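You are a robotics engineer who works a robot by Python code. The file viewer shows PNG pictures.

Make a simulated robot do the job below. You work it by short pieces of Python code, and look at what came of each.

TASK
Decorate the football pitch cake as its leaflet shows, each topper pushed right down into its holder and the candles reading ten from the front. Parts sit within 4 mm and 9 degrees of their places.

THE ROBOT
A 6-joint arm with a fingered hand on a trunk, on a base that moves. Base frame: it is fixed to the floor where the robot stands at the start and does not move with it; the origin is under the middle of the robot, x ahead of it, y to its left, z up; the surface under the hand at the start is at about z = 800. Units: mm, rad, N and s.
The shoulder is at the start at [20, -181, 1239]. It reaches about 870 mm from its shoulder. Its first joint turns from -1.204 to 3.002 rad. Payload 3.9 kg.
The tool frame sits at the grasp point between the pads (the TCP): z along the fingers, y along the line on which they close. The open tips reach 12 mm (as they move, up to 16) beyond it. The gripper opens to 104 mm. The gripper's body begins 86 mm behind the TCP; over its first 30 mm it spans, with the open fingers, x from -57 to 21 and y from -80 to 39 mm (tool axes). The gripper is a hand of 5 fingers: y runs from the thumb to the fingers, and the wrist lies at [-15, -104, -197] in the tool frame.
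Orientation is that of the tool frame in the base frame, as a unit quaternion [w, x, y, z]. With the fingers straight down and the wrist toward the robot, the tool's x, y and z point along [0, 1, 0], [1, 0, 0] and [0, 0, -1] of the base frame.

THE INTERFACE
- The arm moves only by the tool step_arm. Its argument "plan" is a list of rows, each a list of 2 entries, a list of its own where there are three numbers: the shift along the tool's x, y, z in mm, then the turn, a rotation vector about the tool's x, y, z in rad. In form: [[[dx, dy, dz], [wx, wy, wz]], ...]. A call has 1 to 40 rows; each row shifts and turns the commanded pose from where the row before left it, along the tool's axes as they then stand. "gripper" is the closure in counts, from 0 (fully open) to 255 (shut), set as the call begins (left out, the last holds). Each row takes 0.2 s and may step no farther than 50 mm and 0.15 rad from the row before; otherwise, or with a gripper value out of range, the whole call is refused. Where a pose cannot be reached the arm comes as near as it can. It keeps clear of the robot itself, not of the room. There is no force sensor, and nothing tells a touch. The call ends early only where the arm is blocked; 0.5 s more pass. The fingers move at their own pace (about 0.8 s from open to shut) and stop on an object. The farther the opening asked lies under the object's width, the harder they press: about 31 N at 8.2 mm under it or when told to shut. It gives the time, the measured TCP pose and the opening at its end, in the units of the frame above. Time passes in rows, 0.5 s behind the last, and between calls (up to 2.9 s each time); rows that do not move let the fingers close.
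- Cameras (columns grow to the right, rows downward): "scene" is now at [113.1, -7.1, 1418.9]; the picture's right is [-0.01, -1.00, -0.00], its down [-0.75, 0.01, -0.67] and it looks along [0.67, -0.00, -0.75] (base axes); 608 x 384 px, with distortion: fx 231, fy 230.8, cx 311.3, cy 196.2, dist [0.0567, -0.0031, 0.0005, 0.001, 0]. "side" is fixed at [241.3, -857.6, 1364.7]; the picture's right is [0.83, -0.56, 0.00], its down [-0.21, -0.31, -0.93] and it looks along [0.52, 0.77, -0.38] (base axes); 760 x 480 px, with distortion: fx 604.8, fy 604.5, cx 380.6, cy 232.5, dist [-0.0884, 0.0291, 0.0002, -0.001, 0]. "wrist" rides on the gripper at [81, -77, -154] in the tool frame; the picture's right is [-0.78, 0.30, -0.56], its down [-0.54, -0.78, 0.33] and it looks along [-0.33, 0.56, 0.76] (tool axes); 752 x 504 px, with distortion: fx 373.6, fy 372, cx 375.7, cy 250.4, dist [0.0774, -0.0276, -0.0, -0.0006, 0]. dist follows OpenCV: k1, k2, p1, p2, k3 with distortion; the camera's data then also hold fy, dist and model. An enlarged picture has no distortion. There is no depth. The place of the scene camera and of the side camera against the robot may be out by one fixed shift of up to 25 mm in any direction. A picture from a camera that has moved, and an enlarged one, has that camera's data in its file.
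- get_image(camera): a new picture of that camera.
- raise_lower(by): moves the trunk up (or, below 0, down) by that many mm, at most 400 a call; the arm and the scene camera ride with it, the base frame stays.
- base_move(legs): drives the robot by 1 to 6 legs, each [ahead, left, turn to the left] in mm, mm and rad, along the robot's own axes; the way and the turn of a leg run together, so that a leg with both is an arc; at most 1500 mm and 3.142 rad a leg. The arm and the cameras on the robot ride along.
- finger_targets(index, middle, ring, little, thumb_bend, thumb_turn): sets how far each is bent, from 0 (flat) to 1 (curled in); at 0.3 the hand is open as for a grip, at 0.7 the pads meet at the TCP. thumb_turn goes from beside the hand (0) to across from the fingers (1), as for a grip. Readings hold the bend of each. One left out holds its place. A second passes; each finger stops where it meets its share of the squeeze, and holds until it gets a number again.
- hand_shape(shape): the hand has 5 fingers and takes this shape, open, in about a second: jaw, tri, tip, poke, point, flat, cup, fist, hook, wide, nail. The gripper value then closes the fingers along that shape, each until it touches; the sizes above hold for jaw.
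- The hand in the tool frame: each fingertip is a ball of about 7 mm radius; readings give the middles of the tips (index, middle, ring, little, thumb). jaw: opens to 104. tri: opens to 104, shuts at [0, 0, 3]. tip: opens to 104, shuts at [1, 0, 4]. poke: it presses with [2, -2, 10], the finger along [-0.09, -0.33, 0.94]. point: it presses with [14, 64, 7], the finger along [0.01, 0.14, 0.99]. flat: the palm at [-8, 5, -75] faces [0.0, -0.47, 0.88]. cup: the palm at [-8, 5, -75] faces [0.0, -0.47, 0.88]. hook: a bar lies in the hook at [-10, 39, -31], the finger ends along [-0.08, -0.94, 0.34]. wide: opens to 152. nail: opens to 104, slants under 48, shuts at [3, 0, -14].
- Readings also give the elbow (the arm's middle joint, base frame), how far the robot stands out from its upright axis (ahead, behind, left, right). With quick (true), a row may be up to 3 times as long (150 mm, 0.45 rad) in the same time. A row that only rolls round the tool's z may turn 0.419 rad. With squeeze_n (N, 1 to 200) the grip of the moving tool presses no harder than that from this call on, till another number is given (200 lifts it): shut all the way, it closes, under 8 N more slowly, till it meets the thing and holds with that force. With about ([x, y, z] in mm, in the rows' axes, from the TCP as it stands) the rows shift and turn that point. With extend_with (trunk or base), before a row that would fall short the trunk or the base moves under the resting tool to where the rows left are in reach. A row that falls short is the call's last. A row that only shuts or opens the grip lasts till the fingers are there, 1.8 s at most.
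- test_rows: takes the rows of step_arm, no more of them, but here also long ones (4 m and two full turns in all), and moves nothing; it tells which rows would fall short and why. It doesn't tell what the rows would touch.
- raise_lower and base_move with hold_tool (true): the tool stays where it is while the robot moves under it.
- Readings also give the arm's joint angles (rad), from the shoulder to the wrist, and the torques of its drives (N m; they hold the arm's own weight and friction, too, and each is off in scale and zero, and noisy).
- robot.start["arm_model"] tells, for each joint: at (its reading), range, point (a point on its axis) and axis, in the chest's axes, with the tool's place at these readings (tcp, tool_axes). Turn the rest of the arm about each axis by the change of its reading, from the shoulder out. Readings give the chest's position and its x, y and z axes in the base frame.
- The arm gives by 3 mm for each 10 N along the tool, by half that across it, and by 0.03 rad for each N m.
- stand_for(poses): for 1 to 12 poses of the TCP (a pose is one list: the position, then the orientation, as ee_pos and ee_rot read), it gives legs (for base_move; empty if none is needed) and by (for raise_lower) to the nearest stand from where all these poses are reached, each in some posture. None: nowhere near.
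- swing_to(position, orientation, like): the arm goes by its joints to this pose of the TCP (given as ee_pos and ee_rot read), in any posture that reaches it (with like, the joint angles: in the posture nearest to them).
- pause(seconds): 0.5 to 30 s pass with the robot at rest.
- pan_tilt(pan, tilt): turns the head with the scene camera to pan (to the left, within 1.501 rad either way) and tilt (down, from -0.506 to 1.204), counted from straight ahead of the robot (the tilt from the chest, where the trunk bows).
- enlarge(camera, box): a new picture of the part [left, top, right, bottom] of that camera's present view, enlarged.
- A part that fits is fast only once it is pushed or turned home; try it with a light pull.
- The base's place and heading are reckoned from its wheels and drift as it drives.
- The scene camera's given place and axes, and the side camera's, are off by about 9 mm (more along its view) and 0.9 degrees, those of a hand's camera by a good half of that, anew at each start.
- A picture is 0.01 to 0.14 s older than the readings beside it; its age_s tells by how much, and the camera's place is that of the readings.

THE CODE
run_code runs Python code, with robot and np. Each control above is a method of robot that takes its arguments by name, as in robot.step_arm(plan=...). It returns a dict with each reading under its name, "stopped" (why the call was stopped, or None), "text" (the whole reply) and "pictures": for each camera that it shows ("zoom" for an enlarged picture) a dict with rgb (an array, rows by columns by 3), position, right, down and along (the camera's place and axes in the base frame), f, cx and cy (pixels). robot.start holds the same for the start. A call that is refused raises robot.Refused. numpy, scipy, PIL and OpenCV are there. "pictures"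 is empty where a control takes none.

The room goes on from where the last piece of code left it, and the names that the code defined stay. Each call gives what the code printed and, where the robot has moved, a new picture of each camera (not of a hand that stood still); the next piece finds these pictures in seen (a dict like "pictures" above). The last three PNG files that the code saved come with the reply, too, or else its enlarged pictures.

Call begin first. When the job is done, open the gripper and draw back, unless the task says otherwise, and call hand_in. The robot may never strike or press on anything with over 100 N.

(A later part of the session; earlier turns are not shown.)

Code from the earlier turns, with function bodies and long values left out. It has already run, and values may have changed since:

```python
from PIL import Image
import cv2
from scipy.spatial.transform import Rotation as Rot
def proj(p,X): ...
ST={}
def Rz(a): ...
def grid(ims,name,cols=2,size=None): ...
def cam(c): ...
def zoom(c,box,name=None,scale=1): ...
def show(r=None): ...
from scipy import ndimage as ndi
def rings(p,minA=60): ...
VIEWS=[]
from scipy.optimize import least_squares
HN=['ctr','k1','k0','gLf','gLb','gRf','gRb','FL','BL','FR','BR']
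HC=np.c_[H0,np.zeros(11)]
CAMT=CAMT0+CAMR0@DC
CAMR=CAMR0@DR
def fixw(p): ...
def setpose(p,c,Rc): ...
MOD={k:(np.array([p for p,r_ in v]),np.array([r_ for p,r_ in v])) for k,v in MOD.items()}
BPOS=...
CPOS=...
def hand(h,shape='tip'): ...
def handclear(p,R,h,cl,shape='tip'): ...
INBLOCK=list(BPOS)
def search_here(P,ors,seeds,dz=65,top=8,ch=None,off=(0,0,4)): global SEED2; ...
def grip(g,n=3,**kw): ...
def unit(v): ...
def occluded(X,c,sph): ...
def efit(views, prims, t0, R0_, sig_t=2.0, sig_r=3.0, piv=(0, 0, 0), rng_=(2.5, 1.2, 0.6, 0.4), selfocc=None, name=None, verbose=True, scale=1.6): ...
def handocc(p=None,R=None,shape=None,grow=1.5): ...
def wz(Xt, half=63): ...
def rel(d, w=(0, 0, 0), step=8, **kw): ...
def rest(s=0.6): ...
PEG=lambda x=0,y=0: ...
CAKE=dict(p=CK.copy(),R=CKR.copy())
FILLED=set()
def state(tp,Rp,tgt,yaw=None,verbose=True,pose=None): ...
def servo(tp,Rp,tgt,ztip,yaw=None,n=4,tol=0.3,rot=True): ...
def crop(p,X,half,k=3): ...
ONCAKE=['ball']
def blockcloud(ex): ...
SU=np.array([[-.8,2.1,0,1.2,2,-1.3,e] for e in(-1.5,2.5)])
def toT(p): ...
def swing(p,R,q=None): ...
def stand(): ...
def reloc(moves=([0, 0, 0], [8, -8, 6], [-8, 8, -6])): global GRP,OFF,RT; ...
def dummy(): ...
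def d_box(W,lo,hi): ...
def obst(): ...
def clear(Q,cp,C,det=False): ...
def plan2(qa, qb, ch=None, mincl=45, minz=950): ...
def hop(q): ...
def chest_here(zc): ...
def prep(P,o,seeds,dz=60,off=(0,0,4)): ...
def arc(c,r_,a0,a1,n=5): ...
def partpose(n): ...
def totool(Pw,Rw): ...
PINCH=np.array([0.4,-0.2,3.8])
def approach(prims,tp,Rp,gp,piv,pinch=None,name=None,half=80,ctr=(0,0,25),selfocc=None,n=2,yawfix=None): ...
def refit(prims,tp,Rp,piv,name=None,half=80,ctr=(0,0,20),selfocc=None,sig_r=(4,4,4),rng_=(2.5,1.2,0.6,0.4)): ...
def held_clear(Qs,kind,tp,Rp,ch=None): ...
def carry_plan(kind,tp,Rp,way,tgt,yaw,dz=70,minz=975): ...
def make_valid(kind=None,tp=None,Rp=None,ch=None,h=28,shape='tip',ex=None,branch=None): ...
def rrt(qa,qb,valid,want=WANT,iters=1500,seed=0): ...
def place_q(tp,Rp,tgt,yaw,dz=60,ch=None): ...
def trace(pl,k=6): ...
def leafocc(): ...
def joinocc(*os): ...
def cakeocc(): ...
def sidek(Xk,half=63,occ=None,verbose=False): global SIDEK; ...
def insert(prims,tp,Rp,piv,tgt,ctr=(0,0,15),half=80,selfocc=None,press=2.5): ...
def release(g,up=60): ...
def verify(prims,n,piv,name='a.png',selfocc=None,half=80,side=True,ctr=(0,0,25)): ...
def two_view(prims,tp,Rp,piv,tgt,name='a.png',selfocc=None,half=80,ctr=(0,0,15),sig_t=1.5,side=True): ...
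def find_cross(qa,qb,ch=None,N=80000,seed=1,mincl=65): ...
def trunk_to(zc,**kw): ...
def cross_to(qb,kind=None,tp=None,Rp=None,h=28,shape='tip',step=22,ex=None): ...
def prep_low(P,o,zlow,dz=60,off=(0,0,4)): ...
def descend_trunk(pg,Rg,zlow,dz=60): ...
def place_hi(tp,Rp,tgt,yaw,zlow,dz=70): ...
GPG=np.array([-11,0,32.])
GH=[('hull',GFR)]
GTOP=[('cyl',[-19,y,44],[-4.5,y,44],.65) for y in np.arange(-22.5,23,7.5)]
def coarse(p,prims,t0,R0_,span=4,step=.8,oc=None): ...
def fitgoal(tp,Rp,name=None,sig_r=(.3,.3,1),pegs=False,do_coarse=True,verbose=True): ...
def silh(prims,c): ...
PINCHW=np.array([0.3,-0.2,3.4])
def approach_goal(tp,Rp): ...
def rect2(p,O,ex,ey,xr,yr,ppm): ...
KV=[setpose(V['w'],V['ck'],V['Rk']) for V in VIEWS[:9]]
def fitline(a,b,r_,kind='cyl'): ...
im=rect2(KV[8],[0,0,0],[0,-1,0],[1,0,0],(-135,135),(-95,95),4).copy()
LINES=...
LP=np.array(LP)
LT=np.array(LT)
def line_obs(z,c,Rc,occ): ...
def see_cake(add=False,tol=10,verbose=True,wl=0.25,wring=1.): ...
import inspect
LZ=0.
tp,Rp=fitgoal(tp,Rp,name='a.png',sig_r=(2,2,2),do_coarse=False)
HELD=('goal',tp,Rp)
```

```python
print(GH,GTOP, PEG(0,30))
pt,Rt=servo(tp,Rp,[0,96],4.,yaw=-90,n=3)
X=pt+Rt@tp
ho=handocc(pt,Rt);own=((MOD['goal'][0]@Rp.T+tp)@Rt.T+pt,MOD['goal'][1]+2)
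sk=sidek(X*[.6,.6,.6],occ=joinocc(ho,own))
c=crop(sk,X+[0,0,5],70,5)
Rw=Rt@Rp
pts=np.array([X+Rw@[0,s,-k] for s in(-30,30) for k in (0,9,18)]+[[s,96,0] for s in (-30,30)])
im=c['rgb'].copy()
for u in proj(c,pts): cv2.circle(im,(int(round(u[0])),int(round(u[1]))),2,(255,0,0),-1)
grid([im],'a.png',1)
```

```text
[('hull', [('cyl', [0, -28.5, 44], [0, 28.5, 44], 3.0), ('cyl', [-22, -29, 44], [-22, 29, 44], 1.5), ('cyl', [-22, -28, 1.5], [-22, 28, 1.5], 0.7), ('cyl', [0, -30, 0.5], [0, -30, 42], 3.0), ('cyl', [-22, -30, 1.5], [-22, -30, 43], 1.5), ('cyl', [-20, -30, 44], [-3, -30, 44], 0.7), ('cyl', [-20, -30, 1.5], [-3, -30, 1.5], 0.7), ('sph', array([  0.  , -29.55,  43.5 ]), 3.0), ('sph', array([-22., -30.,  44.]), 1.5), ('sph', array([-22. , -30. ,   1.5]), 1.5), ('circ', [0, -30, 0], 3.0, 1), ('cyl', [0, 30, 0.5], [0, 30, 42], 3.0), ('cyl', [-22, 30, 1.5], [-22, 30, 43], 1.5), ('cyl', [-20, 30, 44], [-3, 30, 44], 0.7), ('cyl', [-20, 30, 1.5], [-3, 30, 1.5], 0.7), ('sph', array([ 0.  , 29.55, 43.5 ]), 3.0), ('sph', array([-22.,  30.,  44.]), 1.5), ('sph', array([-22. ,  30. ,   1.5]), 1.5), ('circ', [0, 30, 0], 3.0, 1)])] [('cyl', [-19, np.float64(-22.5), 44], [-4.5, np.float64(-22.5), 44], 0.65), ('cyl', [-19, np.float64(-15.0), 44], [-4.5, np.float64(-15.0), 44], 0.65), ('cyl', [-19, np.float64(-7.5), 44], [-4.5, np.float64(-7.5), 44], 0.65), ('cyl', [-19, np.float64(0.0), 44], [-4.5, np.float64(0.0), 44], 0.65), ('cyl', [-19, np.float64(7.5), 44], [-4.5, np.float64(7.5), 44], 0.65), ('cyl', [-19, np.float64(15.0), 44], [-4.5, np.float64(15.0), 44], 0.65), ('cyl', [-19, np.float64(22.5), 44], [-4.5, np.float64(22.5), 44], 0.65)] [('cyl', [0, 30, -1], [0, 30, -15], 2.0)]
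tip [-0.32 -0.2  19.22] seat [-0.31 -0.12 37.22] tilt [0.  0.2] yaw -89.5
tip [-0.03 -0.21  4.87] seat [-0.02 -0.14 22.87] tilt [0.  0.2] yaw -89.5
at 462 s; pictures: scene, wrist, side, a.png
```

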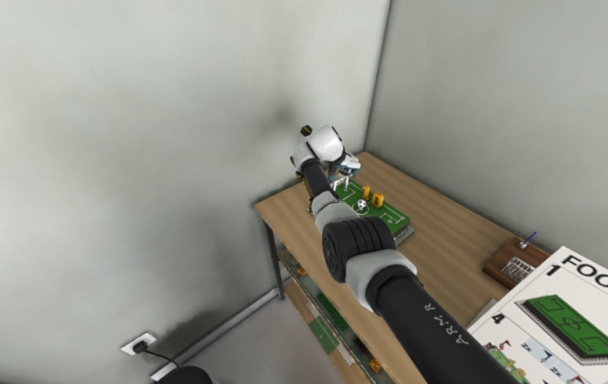

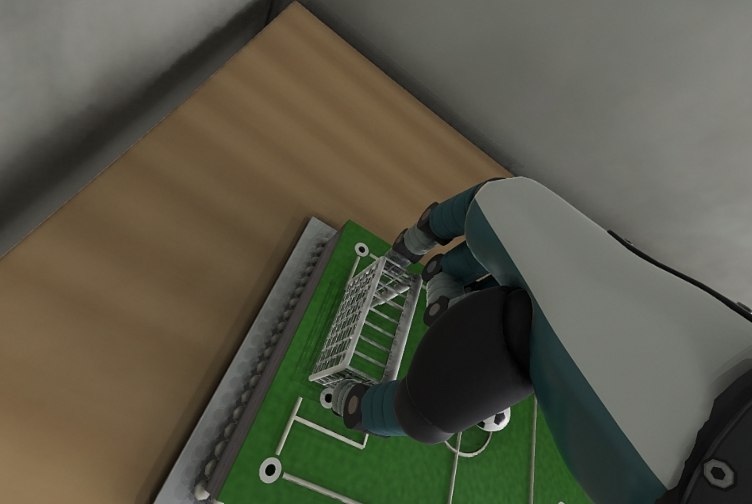

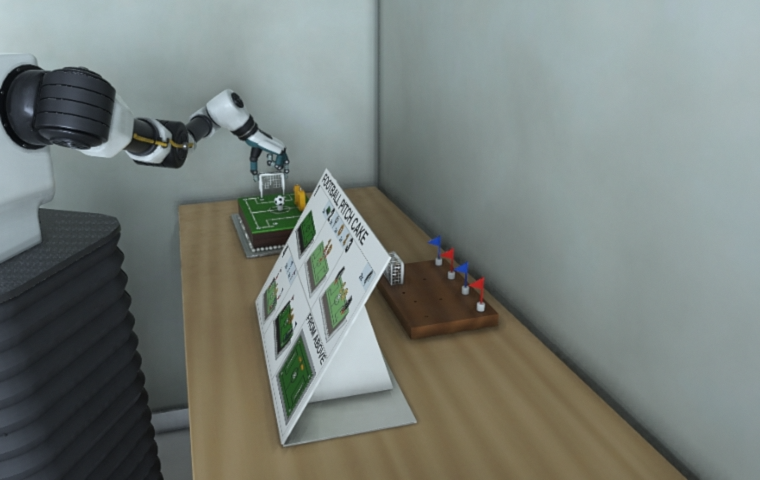

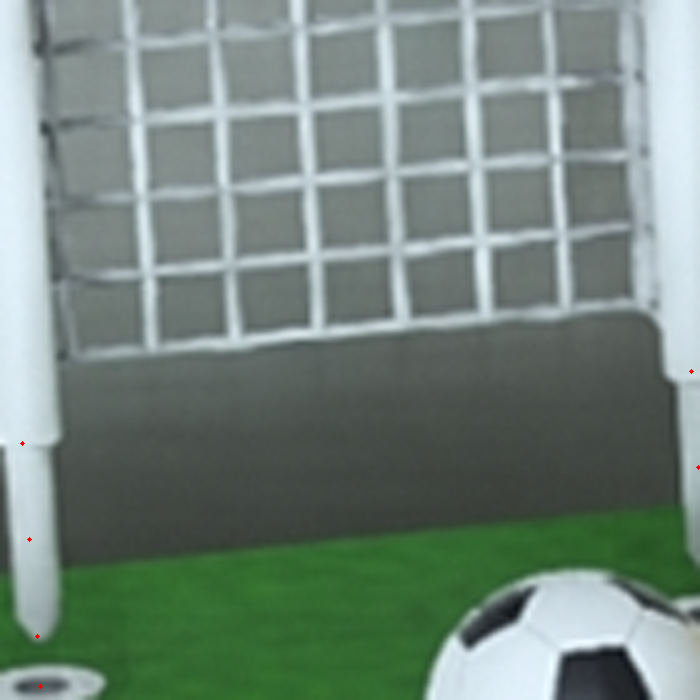

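```python
def insert(prims,tp,Rp,piv,tgt,ctr=(0,0,15),half=80,selfocc=None,rng_=(2.5,1.2,.6,.4),npress=3):
    def look():
        pose=see_cake(verbose=False)
        z=wz(tp+Rp@np.array(ctr,float),half)
        t2,R2=efit([(z,handocc())],prims,tp,Rp,sig_t=0.6,sig_r=[4,4,4],piv=piv,selfocc=selfocc,verbose=False,rng_=rng_)
        s=state(tp,Rp,tgt,pose=pose,verbose=False);s2=state(t2,R2,tgt,pose=pose,verbose=False)
        rot=np.degrees(np.linalg.norm(Rot.from_matrix(R2@Rp.T).as_rotvec()));sh=np.linalg.norm(t2+R2@piv-tp-Rp@piv)
        print('seat',s[2].round(1),'part',s2[2].round(1),'tilt',np.degrees(s2[4][:2,2]).round(1),'yaw %.1f'%np.degrees(np.arctan2(s2[4][1,0],s2[4][0,0])),'slip %.1f rot %.1f'%(sh,rot),'tq',ST['r']['joint torques'][0],ST['r']['joint torques'][3]);return s,sh,rot
    s,sh,rot=look()
    for zt in(14.,9.,3.,0.):
        z0=s[2][2];dz=zt-z0;m=s[3] if z0>15 else (s[2]+s[3])/2
        rel(CAKE['R']@np.array([-m[0]*.7,-m[1]*.7,dz]),step=1.5);rest();s,sh,rot=look()
        if sh>2.2 or rot>4 or (zt>1 and s[2][2]-zt>2.2): print('not going in freely');return False
    for k in range(npress):
        z0=s[2][2];rel([0,0,-1.5],step=1.);rest();s,sh,rot=look()
        if z0-s[2][2]<0.5 or sh>1.2: break
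    return True
ok=insert(GH+GTOP,tp,Rp,GPG,[0,96],ctr=(-11,0,18),half=100,rng_=(1.2,.8,.5,.4));print(ok)
pt,Rt=see_cake();X=pt+Rt@tp
ho=handocc(pt,Rt);own=((MOD['goal'][0]@Rp.T+tp)@Rt.T+pt,MOD['goal'][1]+2)
sk=sidek(X*[.6,.6,.6],occ=joinocc(ho,own))
c=crop(sk,X+[0,0,15],100,4);grid([c['rgb']],'a.png',1)
```

```text
seat [-0.  -0.1 22.9] part [-0.  -0.6 22.9] tilt [0.5 0.6] yaw -90.1 slip 0.5 rot 0.9 tq 20.12 7.44
seat [-0.9  0.  11.9] part [-0.9 -0.4 11.9] tilt [0.6 0.5] yaw -90.1 slip 0.5 rot 0.8 tq 20.05 7.31
seat [ 0.4  0.2 10.4] part [ 0.4 -0.3 10.4] tilt [0.5 0.5] yaw -90.1 slip 0.5 rot 0.9 tq 19.89 7.37
seat [ 0.4 -0.7  2.8] part [0.2 0.  2.6] tilt [ 0. -1.] yaw -88.7 slip 0.3 rot 1.5 tq 19.77 7.74
seat [0.5 0.3 0.2] part [0.6 0.5 0. ] tilt [0.2 0.5] yaw -90.1 slip 0.6 rot 0.7 tq 19.79 6.95
seat [ 0.5  0.2 -0.4] part [ 0.7  0.9 -0.4] tilt [ 0.2 -0.3] yaw -90.1 slip 0.6 rot 0.8 tq 19.08 5.83
seat [ 1.1  0.1 -1.1] part [ 0.7  0.8 -0.6] tilt [ 0.1 -0.3] yaw -90.1 slip 0.7 rot 0.8 tq 17.48 6.0
seat [ 1.2  0.3 -1.4] part [ 0.8  0.8 -0.7] tilt [ 0.1 -0.3] yaw -90.0 slip 0.9 rot 0.7 tq 17.48 5.42
True
holders ['FL', 'BL'] lines 35 rms 0.06 tool [  0.97 107.4   34.06] cake at [678.8 652.5 857. ] drot [0.12 0.03 0.08]
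at 473 s; pictures: scene, wrist, side, a.png
```

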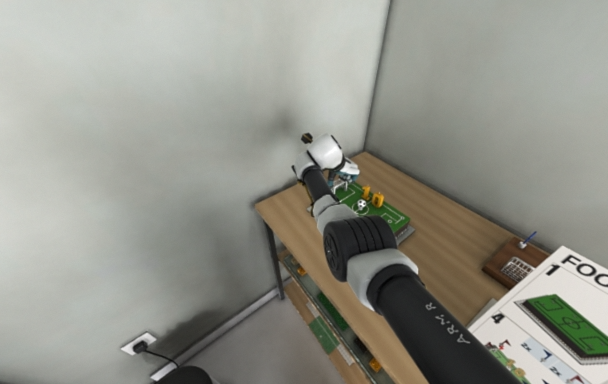

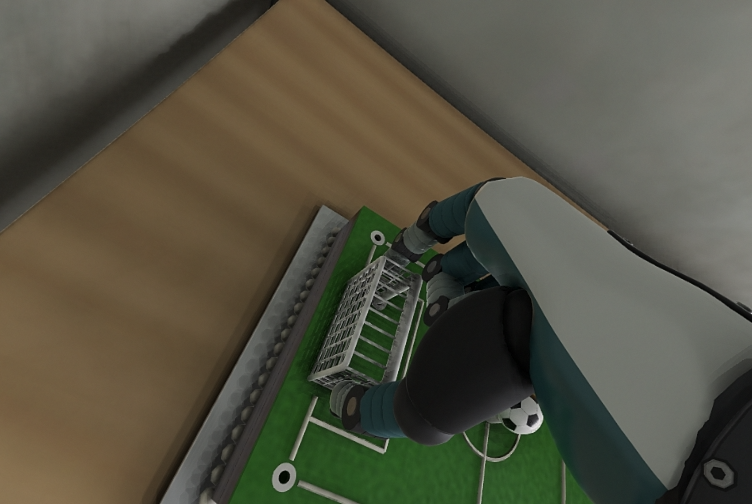

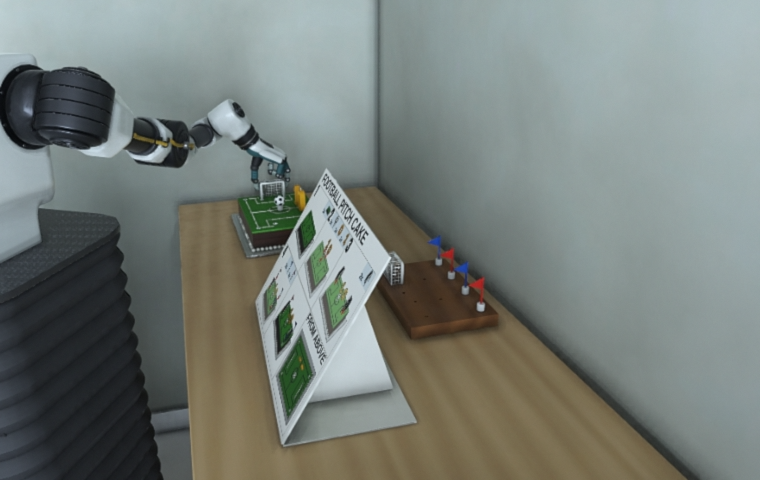

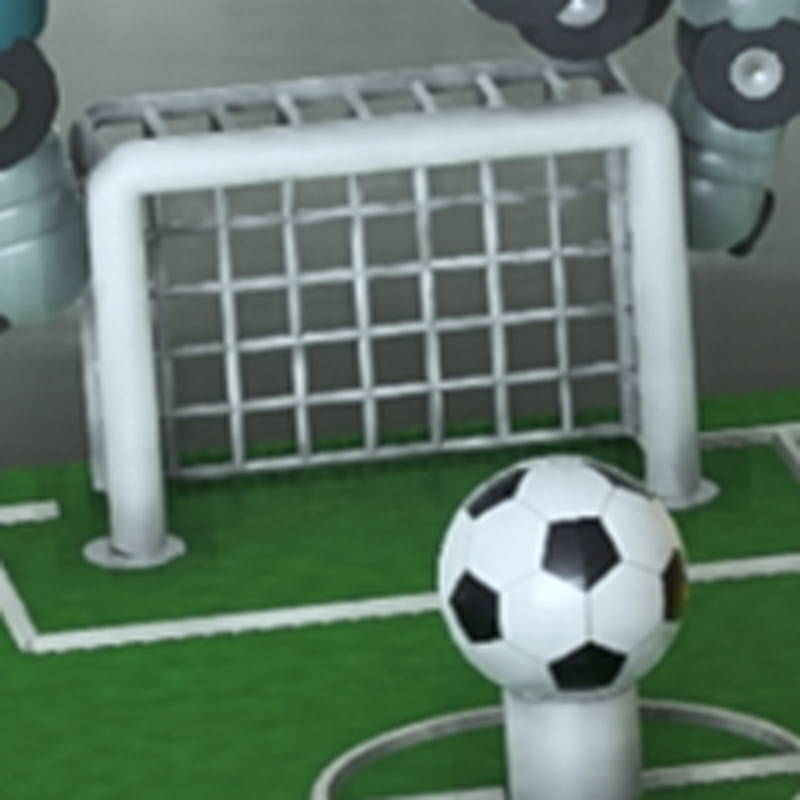

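```python
rel([-0.6,-0.3,1.5],step=1.);rest()
release(68)
HELD=None;FILLED.update({'gLf','gLb'});ONCAKE.append('gL');OB=obst()
def vgoal(n,name='a.png'):
    k,x,y,a=CPOS[n];pt,Rt=see_cake();O=np.array([x,y,0.]);Rw=Rz(np.radians(a))
    tp,Rp=fitgoal(Rt.T@(O-pt),Rt.T@Rw,name=name,sig_r=(2,2,2),do_coarse=False);state(tp,Rp,[x,y],pose=(pt,Rt))
vgoal('gL')
```

```text
t 475.7 p [676.4 759.  888.6] ypr [ 0.7 -0.2  5.8] open 75.6 q [ 1.13 -0.2   0.    0.45 -0.68 -1.23  1.31] cz 1219.0
holders ['FL', 'BL'] lines 107 rms 0.06 tool [  0.31 107.42  93.08] cake at [678.6 653.8 856.7] drot [ 0.04  0.04 -0.02]
efit n 359 med 0.04 in 0.98; dt [ 0.1  -0.04 -0.22] dr [ 0.  -0.1 -0. ] sd [0.11 0.08 0.22] [0.1 0.1 0.1]
   grasp pt in tool [-6.86 -0.35 61.09] at [678.1 749.7 856.3] tilt [ 0.1 -0.2] yaw -89.3 open 75.6
tip [ -0.46   0.12 -18.45] seat [-0.4   0.02 -0.45] tilt [ 0.2 -0.3] yaw -89.6
at 479 s; pictures: scene, wrist, side, a.png
```

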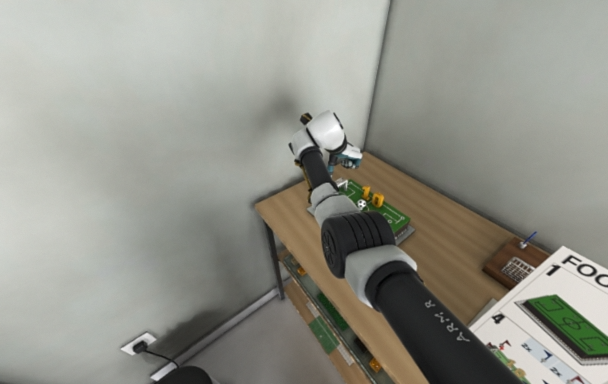

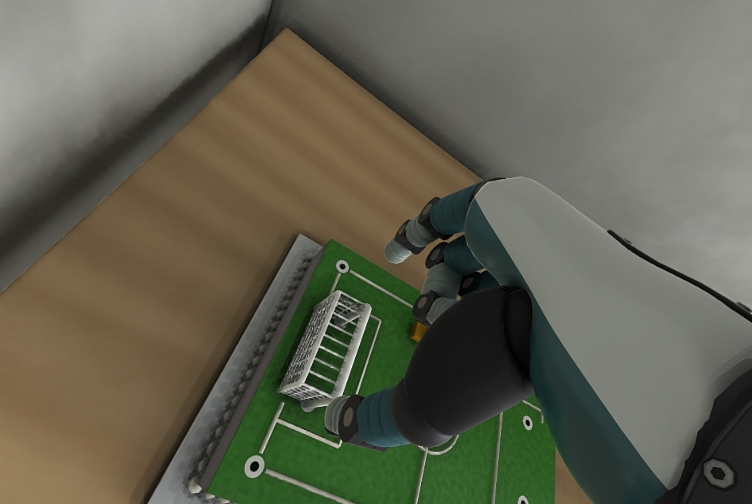

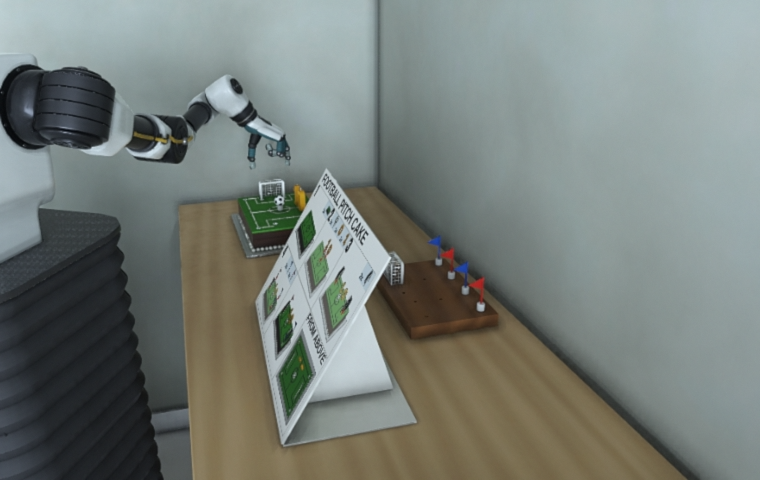

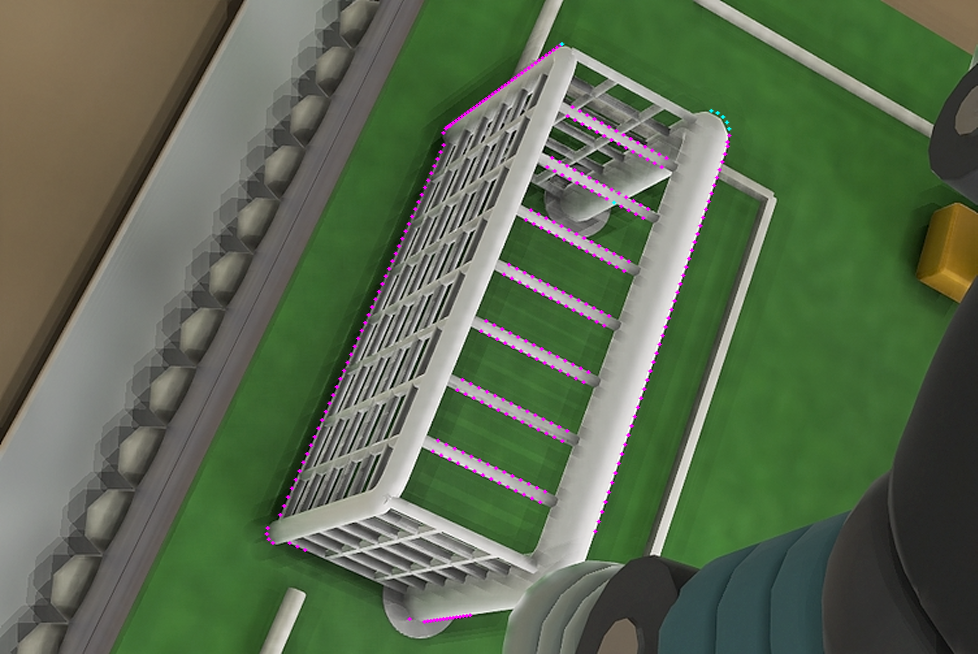

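```python
print(INBLOCK,BPOS,CPOS)
trunk_to(1340)
O,Rw=partpose('g2');Pg=O+Rw@GPG;print(O,Pg)
for zl in (1150,1170):
    print(zl);search_here(Pg,[(-92.9,p_,r_) for r_ in (-15,-9,-4) for p_ in (-6,0,6)],SU,dz=60,top=4,ch=chest_here(zl))
```

```text
['g2', 'R1', 'B1', 'R2', 'B2'] {'ball': ('ball', -55.5, 0.2, 0), 'c0': ('c0', 5, -45, 0), 'c1': ('c1', 5, 45.5, 180), 'g1': ('goal', -44.5, -70, 0), 'g2': ('goal', -45.5, 70, 0), 'R1': ('flag', 60.5, -105.5, 180), 'B1': ('flag', 60.5, -35.3, 180), 'R2': ('flag', 60.5, 35, 180), 'B2': ('flag', 60.5, 105.3, 180)} {'ball': ('ball', 0, 0, 0), 'c0': ('c0', 52, -24, 0), 'c1': ('c1', 52, 24, 0), 'gL': ('goal', 0, 96, -90), 'gR': ('goal', 0, -96, 90), 'FL': ('flag', -72, 112, -90), 'BL': ('flag', 72, 112, -90), 'FR': ('flag', -72, -112, 90), 'BR': ('flag', 72, -112, 90)}
t 481.5 p [ 677.6  759.2 1069.4] ypr [ 0.4 -0.   6.1] open 75.6 q [ 1.19 -0.2   0.    0.44 -0.65 -1.3   1.27] cz 1338.7
[843.562 249.49  822.7  ] [832.576 250.041 854.7  ]
1150
(-92.9, -6, -15) score 56 leaf 56 wall 31 smin 46 jm 0.21 [-0.95  2.34  0.    1.18  2.36 -1.37  2.28]
(-92.9, -6, -9) score 53 leaf 53 wall 46 smin 48 jm 0.27 [-0.84  2.29  0.    1.35  2.2  -1.3   2.47]
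(-92.9, 0, -9) score 53 leaf 53 wall 46 smin 50 jm 0.20 [-0.93  2.37  0.    1.29  2.23 -1.35  2.47]
(-92.9, 0, -4) score 53 leaf 53 wall 60 smin 52 jm 0.23 [-0.85  2.33  0.    1.41  2.11 -1.3   2.62]
1170
(-92.9, -6, -9) score 57 leaf 57 wall 46 smin 47 jm 0.21 [-0.94  2.33  0.    1.3   2.26 -1.25  2.44]
(-92.9, 0, -9) score 53 leaf 53 wall 46 smin 48 jm 0.12 [-1.03  2.4   0.    1.23  2.29 -1.31  2.44]
(-92.9, 0, -4) score 53 leaf 53 wall 60 smin 51 jm 0.20 [-0.96  2.37  0.    1.36  2.16 -1.25  2.6 ]
(-92.9, -6, -15) score 49 leaf 56 wall 31 smin 44 jm 0.10 [-1.05  2.37  0.    1.12  2.42 -1.33  2.24]
at 481 s; pictures: scene, wrist, side
```

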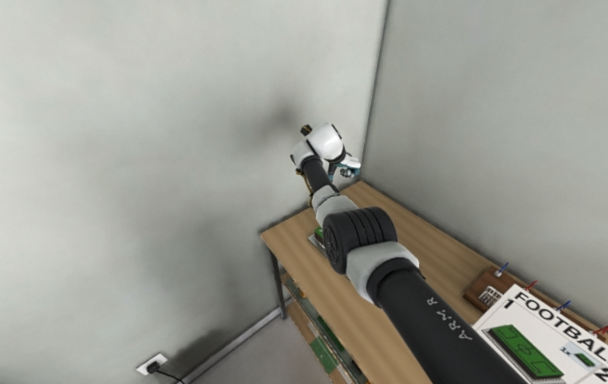

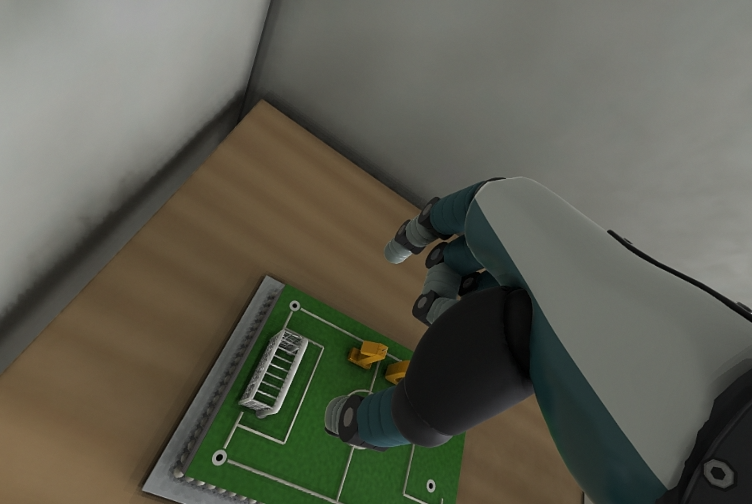

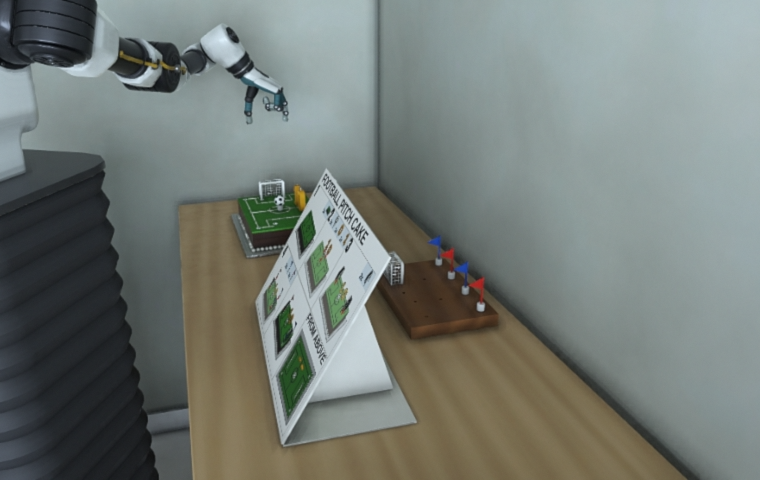

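```python
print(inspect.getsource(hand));print(PINCH,PINCHW)
o=(-92.9,0,-8);ZL=1150
pg,Rg,qhi=prep_low(Pg,o,ZL,off=PINCHW)
print('hand clear',handclear(pg,Rg,40,blockcloud('g2')),handclear(pg,Rg,30,blockcloud('g2')))
```

```text
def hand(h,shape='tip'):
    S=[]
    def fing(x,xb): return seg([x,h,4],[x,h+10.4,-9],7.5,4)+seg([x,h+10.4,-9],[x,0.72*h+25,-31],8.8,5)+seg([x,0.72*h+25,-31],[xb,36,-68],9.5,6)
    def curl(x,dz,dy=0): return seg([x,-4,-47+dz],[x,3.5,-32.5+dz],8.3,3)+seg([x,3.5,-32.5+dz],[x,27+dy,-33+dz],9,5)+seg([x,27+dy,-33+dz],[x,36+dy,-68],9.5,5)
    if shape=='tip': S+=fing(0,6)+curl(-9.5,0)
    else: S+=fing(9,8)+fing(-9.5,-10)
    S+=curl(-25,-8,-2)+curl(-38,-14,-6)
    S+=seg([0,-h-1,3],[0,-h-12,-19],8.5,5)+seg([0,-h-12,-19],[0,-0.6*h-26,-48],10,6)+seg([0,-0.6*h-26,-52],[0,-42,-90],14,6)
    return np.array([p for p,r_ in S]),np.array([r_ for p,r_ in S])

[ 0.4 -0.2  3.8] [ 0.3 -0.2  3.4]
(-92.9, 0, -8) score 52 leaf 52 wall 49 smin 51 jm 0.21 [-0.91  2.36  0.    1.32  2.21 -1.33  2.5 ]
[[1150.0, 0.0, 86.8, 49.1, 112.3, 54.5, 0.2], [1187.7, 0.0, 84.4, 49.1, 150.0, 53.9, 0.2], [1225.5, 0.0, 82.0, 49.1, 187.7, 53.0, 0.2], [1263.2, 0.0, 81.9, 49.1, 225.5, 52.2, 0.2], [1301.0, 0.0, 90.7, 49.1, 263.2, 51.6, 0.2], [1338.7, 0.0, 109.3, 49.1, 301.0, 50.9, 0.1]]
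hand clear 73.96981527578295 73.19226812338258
at 481 s; pictures: none, as the robot has not moved
```

```python
ok=cross_to(qhi,h=40);print(ok);show()
```

```text
57448 7658 100
path n 23 min leaf/wall/hand/smin/jm/down [60.01 71.77 70.   25.93  0.17  0.95] ends [248.1  82.2  70.   34.6   0.2   1. ] [97.3 87.1 70.  25.9  0.2  1. ]
path n 22 min leaf/wall/hand/smin/jm/down [110.8   35.03  70.    27.02   0.14   0.99] ends [232.8  62.1  70.   24.4   0.5   1. ] [110.8  46.3  70.   50.9   0.1   1. ]
t 493.3 p [ 934.3  148.7 1182.2] ypr [-47.    1.1   2.7] open 75.6 q [-0.18  1.71  0.    1.5   1.06 -1.51  1.84] cz 1346.0
path n 22 min leaf/wall/hand/smin/jm/down [115.8   35.12  70.    28.65   0.14   0.99] ends [232.7  58.5  70.   25.8   0.5   1. ] [115.8  43.4  70.   50.9   0.1   1. ]
True
t 498.5 p [ 839.   243.8 1107.5] ypr [-92.7  -0.3  -7.8] open 75.6 q [-0.98  2.42  0.    1.21  2.27 -1.45  2.42] cz 1346.0
at 499 s; pictures: scene, wrist, side
```

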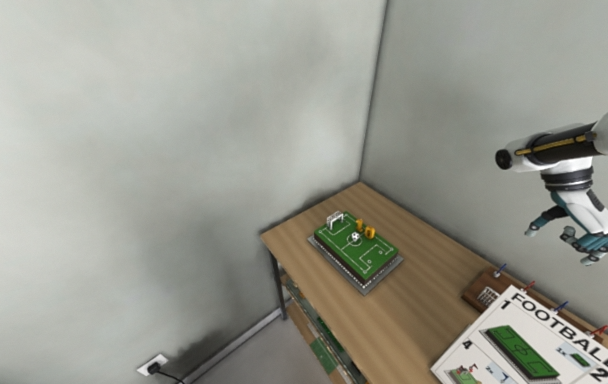

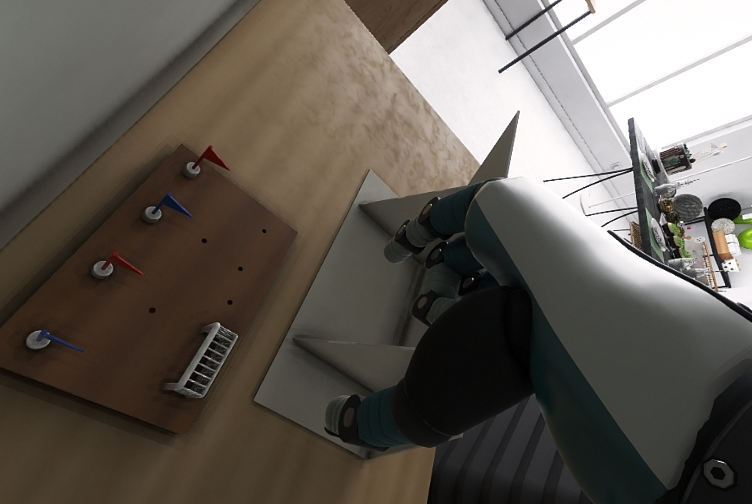

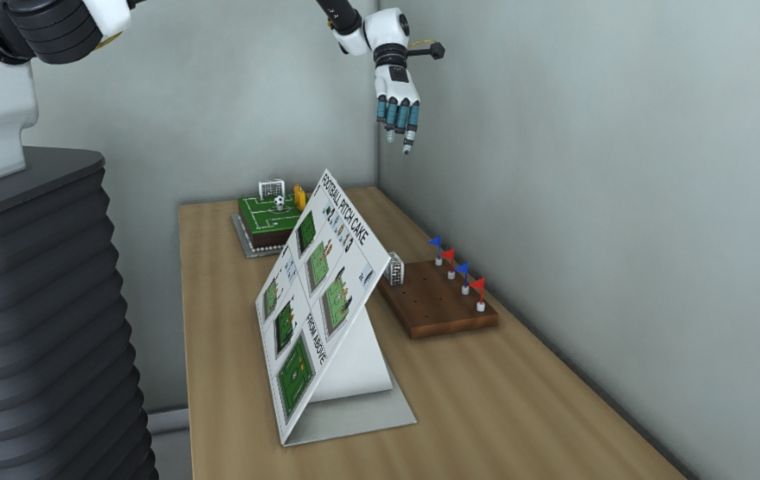

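```python
ok=descend_trunk(pg,Rg,ZL);print(ok);rest()
tp,Rp=totool(*partpose('g2'));tp,Rp=fitgoal(tp,Rp,name='a.png')
```

```text
t 500.6 p [ 831.  250. 1051.] ypr [-93.2   0.   -8.2] open 75.6 q [-0.92  2.42  0.    1.25  2.26 -1.48  2.45] cz 1278.8
t 502.1 p [832.4 249.5 988.1] ypr [-93.1  -0.1  -8.3] open 75.6 q [-0.84  2.39  0.    1.31  2.22 -1.48  2.48] cz 1215.8
t 503.5 p [831.3 250.3 921. ] ypr [-93.2   0.2  -8.3] open 75.6 q [-0.7   2.33  0.    1.4   2.14 -1.49  2.53] cz 1149.5
True
efit n 336 med 0.04 in 0.97; dt [ 0.01 -0.01 -0.02] dr [-0. -0.  0.] sd [0.09 0.07 0.2 ] [0.1 0.2 0.1]
   grasp pt in tool [ 9.43  0.32 63.88] at [842.6 247.5 824.1] tilt [-0.1  0.1] yaw -3.1 open 75.6
at 504 s; pictures: scene, wrist, side, a.png
```

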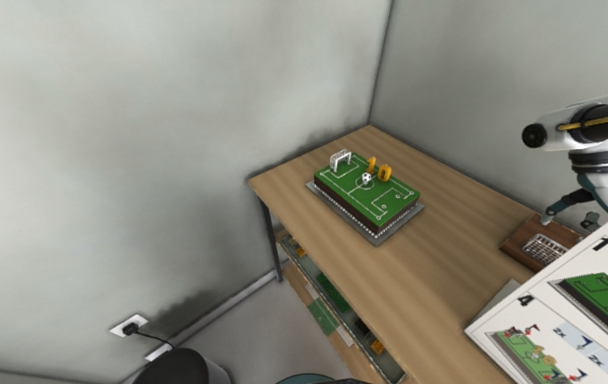

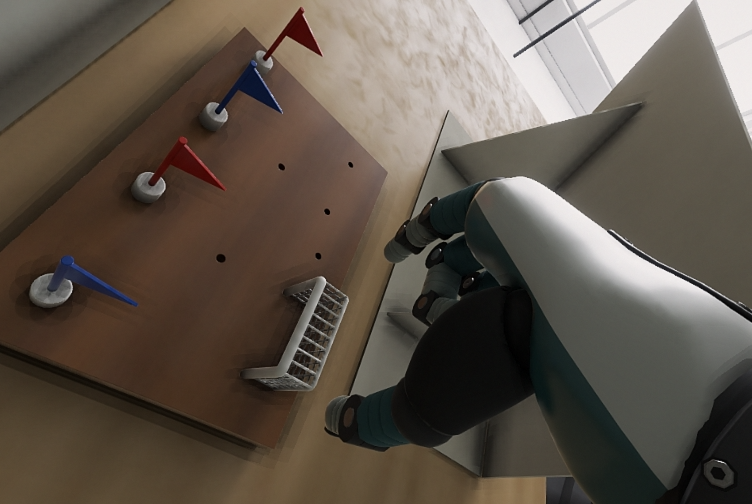

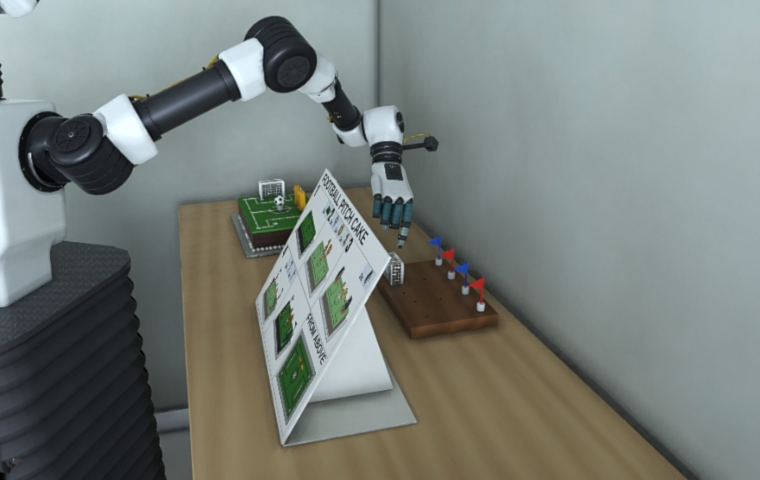

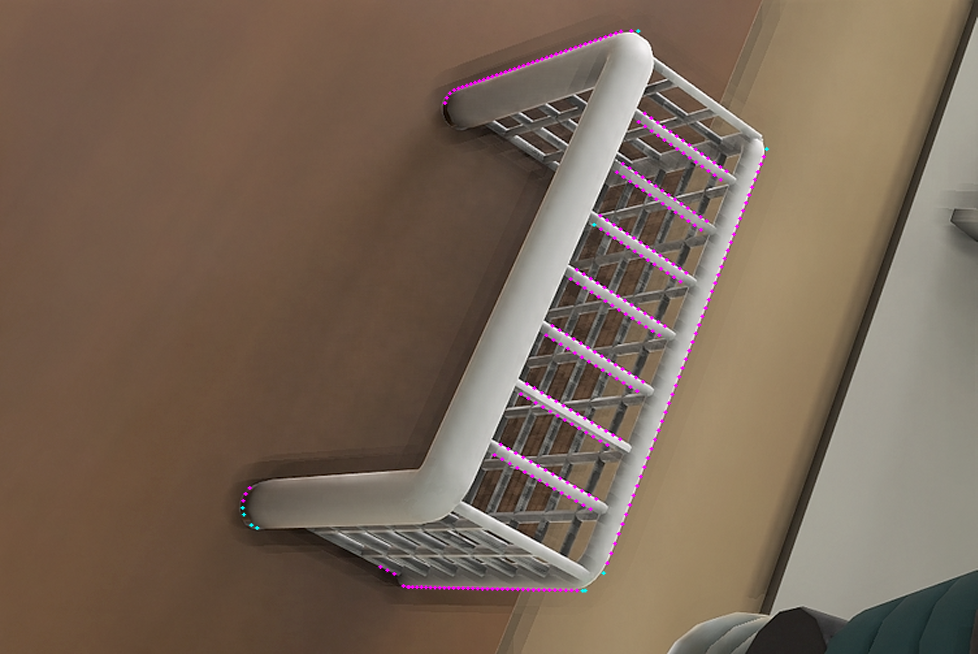

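```python
FLV={n:[] for n in('R1','B1','R2','B2')}
def snapflags():
    for n in FLV:
        if n not in INBLOCK: continue
        t,R=totool(*partpose(n));X=t+R@[8,0,38];Y=CAMR.T@(X-CAMT)
        if Y[2]>30 and abs(Y[0]/Y[2])<.98 and abs(Y[1]/Y[2])<.66:
            FLV[n].append((wz(X,70),t,R,ST['p'].copy(),ST['R'].copy()))
snapflags()
tp,Rp=approach_goal(tp,Rp);snapflags()
tp,Rp=fitgoal(tp,Rp,name='a.png',do_coarse=False)
print({n:len(v) for n,v in FLV.items()})
```

```text
   grasp pt in tool [ 4.87 -0.02 34.23] at [841.9 248.8 825.8] tilt [-0.2  0. ] yaw -3.1 open 75.6
   grasp pt in tool [ 0.11 -0.07  2.29] at [842.6 248.2 825.2] tilt [-0.2 -0. ] yaw -3.0 open 75.6
   grasp pt in tool [-1.9   1.4   5.11] at [841.6 246.4 824. ] tilt [-0.1 -0.2] yaw -3.5 open 75.6
efit n 210 med 0.11 in 0.75; dt [-0.27  0.11  0.76] dr [ 0.2 -0.2  0.6] sd [0.26 0.24 0.42] [0.2 0.2 0.3]
   grasp pt in tool [-1.53  0.48  5.01] at [842.1 247.5 824.1] tilt [-0.4 -0.3] yaw -2.7 open 75.6
{'R1': 1, 'B1': 2, 'R2': 2, 'B2': 2}
at 510 s; pictures: scene, wrist, side, a.png
```

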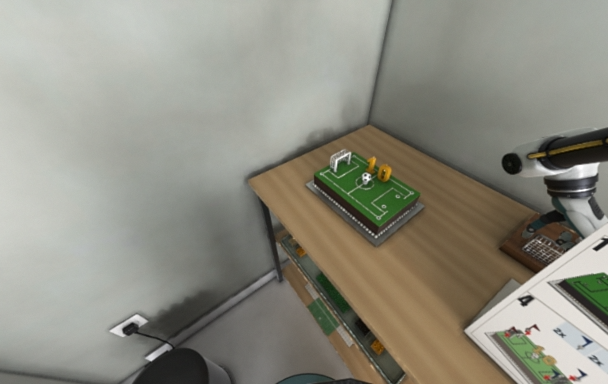

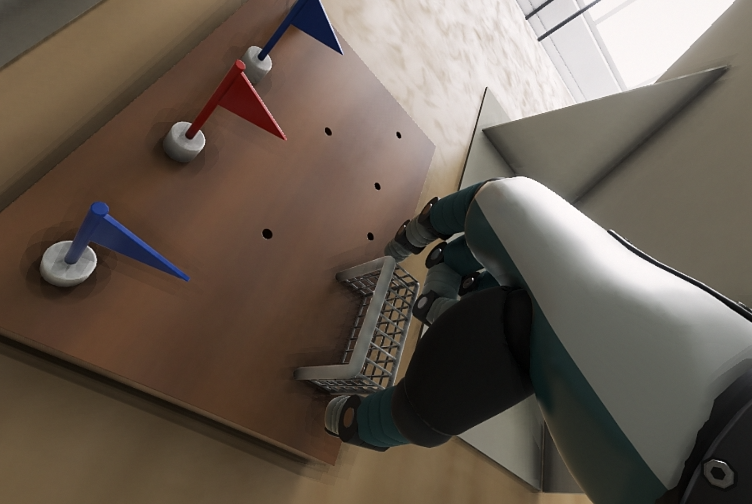

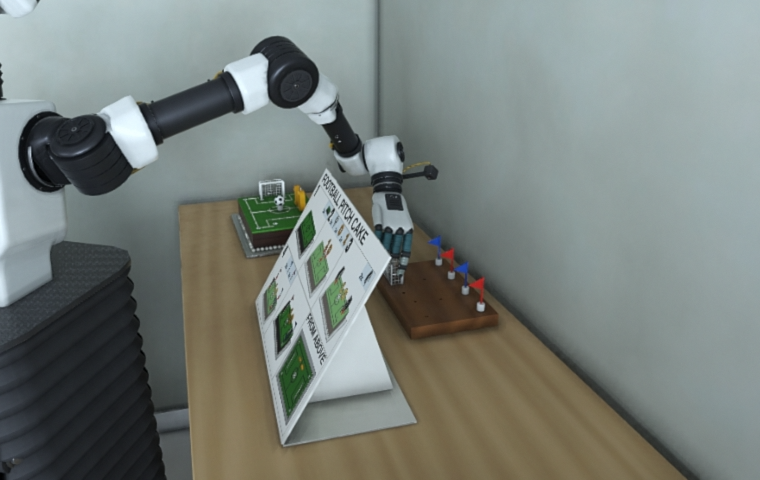

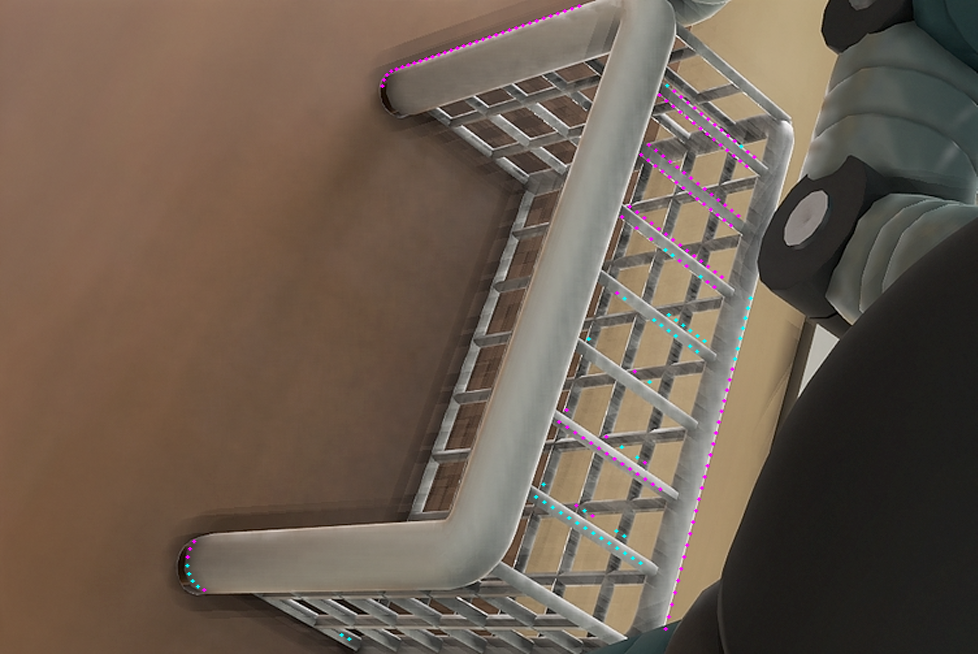

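```python
GP2=[('cyl',[0,-27,44],[0,27,44],3.0),('cyl',[-22,-27,44],[-22,27,44],1.5),('cyl',[0,-30,1],[0,-30,38],3.0),('cyl',[0,30,1],[0,30,38],3.0),('circ',[0,30,0],3.,1),('circ',[0,-30,0],3.,1)]
def fitgoal2(tp,Rp,name=None,sig_r=(.3,.3,1),pegs=False,verbose=True):
    z=wz(tp+Rp@[-8,0,18],105);oc=handocc(grow=2.5);pr=GP2+(PEG(0,30)+PEG(0,-30) if pegs else [])
    t1,R1=efit([(z,oc)],pr,tp,Rp,sig_t=2,sig_r=sig_r,piv=GPG,rng_=(1.6,1.2,.8,.6),verbose=False)
    t1,R1=efit([(z,oc)],pr+GTOP,t1,R1,sig_t=1.5,sig_r=sig_r,piv=GPG,rng_=(.5,.4),name=name,scale=1.3,verbose=verbose)
    Rw=ST['R']@R1;print('   grasp pt in tool',(t1+R1@GPG).round(2),'at',(ST['p']+ST['R']@t1).round(1),'tilt',np.degrees(Rw[:2,2]).round(1),'yaw %.1f'%np.degrees(np.arctan2(Rw[1,0],Rw[0,0])),'open',ST['r']['opening']);return t1,R1
tp,Rp=totool(np.array([842.6,247.9,825.]),Rz(np.radians(-3.)))
tp,Rp=fitgoal2(tp,Rp,name='a.png')
```

```text
efit n 511 med 0.05 in 0.96; dt [-0.05  0.03  0.11] dr [ 0. -0.  0.] sd [0.12 0.11 0.21] [0.1 0.1 0.1]
   grasp pt in tool [-0.36 -0.91  2.91] at [843.5 248.6 826. ] tilt [-0.  -0.1] yaw -3.3 open 75.6
at 510 s; pictures: a.png
```

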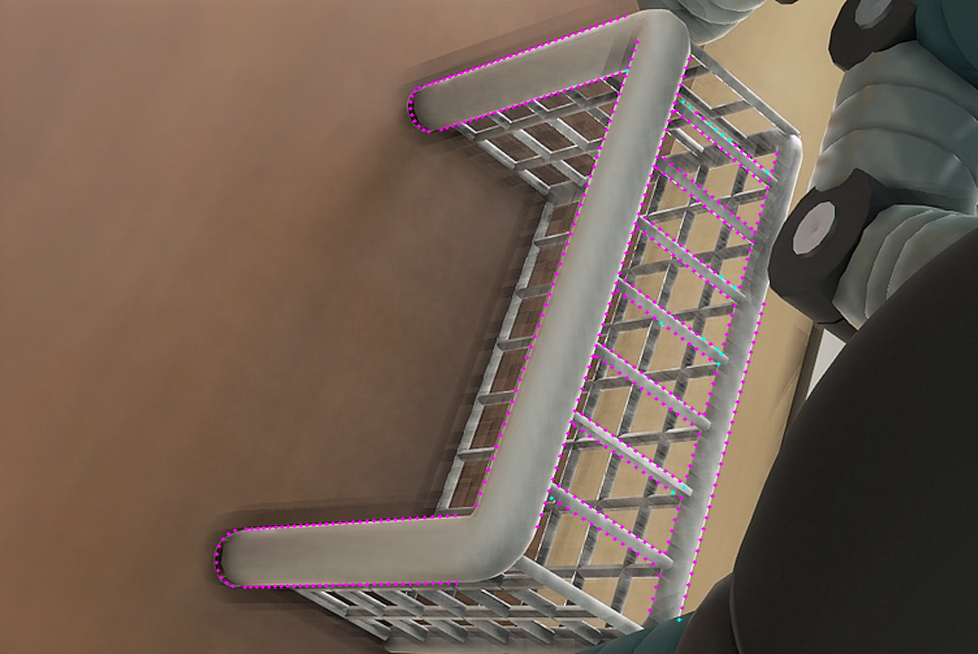

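```python
d=tp+Rp@GPG-PINCHW;rel(ST['R']@(d*[1,1,0.5]),step=2);rest();tp,Rp=fitgoal2(tp-d,Rp,verbose=False)
grip(255,8,squeeze_n=8);show();tp,Rp=fitgoal2(tp,Rp,sig_r=(2,2,2),verbose=False)
rel([0,0,8],step=2);rest();tp,Rp=fitgoal2(tp,Rp,sig_r=(2,2,2),name='a.png')
```

```text
grasp pt in tool [0.3  0.02 3.71] at [843.1 248.6 825.3] tilt [-0.1 -0.1] yaw -3.3 open 75.6
t 513.1 p [832.3 249.2 860.9] ypr [-93.2   0.2  -8.4] open 60.9 q [-0.88  2.36  0.    1.35  2.2  -1.35  2.52] cz 1149.5
   grasp pt in tool [ 0.03 -0.38  4.09] at [842.7 248.9 824.8] tilt [0.1 0.5] yaw -2.5 open 60.9
efit n 506 med 0.02 in 0.96; dt [-0.   -0.01  0.07] dr [ 0.  -0.1 -0. ] sd [0.14 0.12 0.22] [0.1 0.1 0.1]
   grasp pt in tool [ 0.07 -0.42  4.03] at [842.2 251.  832.1] tilt [-0.3  0.5] yaw -2.5 open 60.9
at 515 s; pictures: scene, wrist, side, a.png
```

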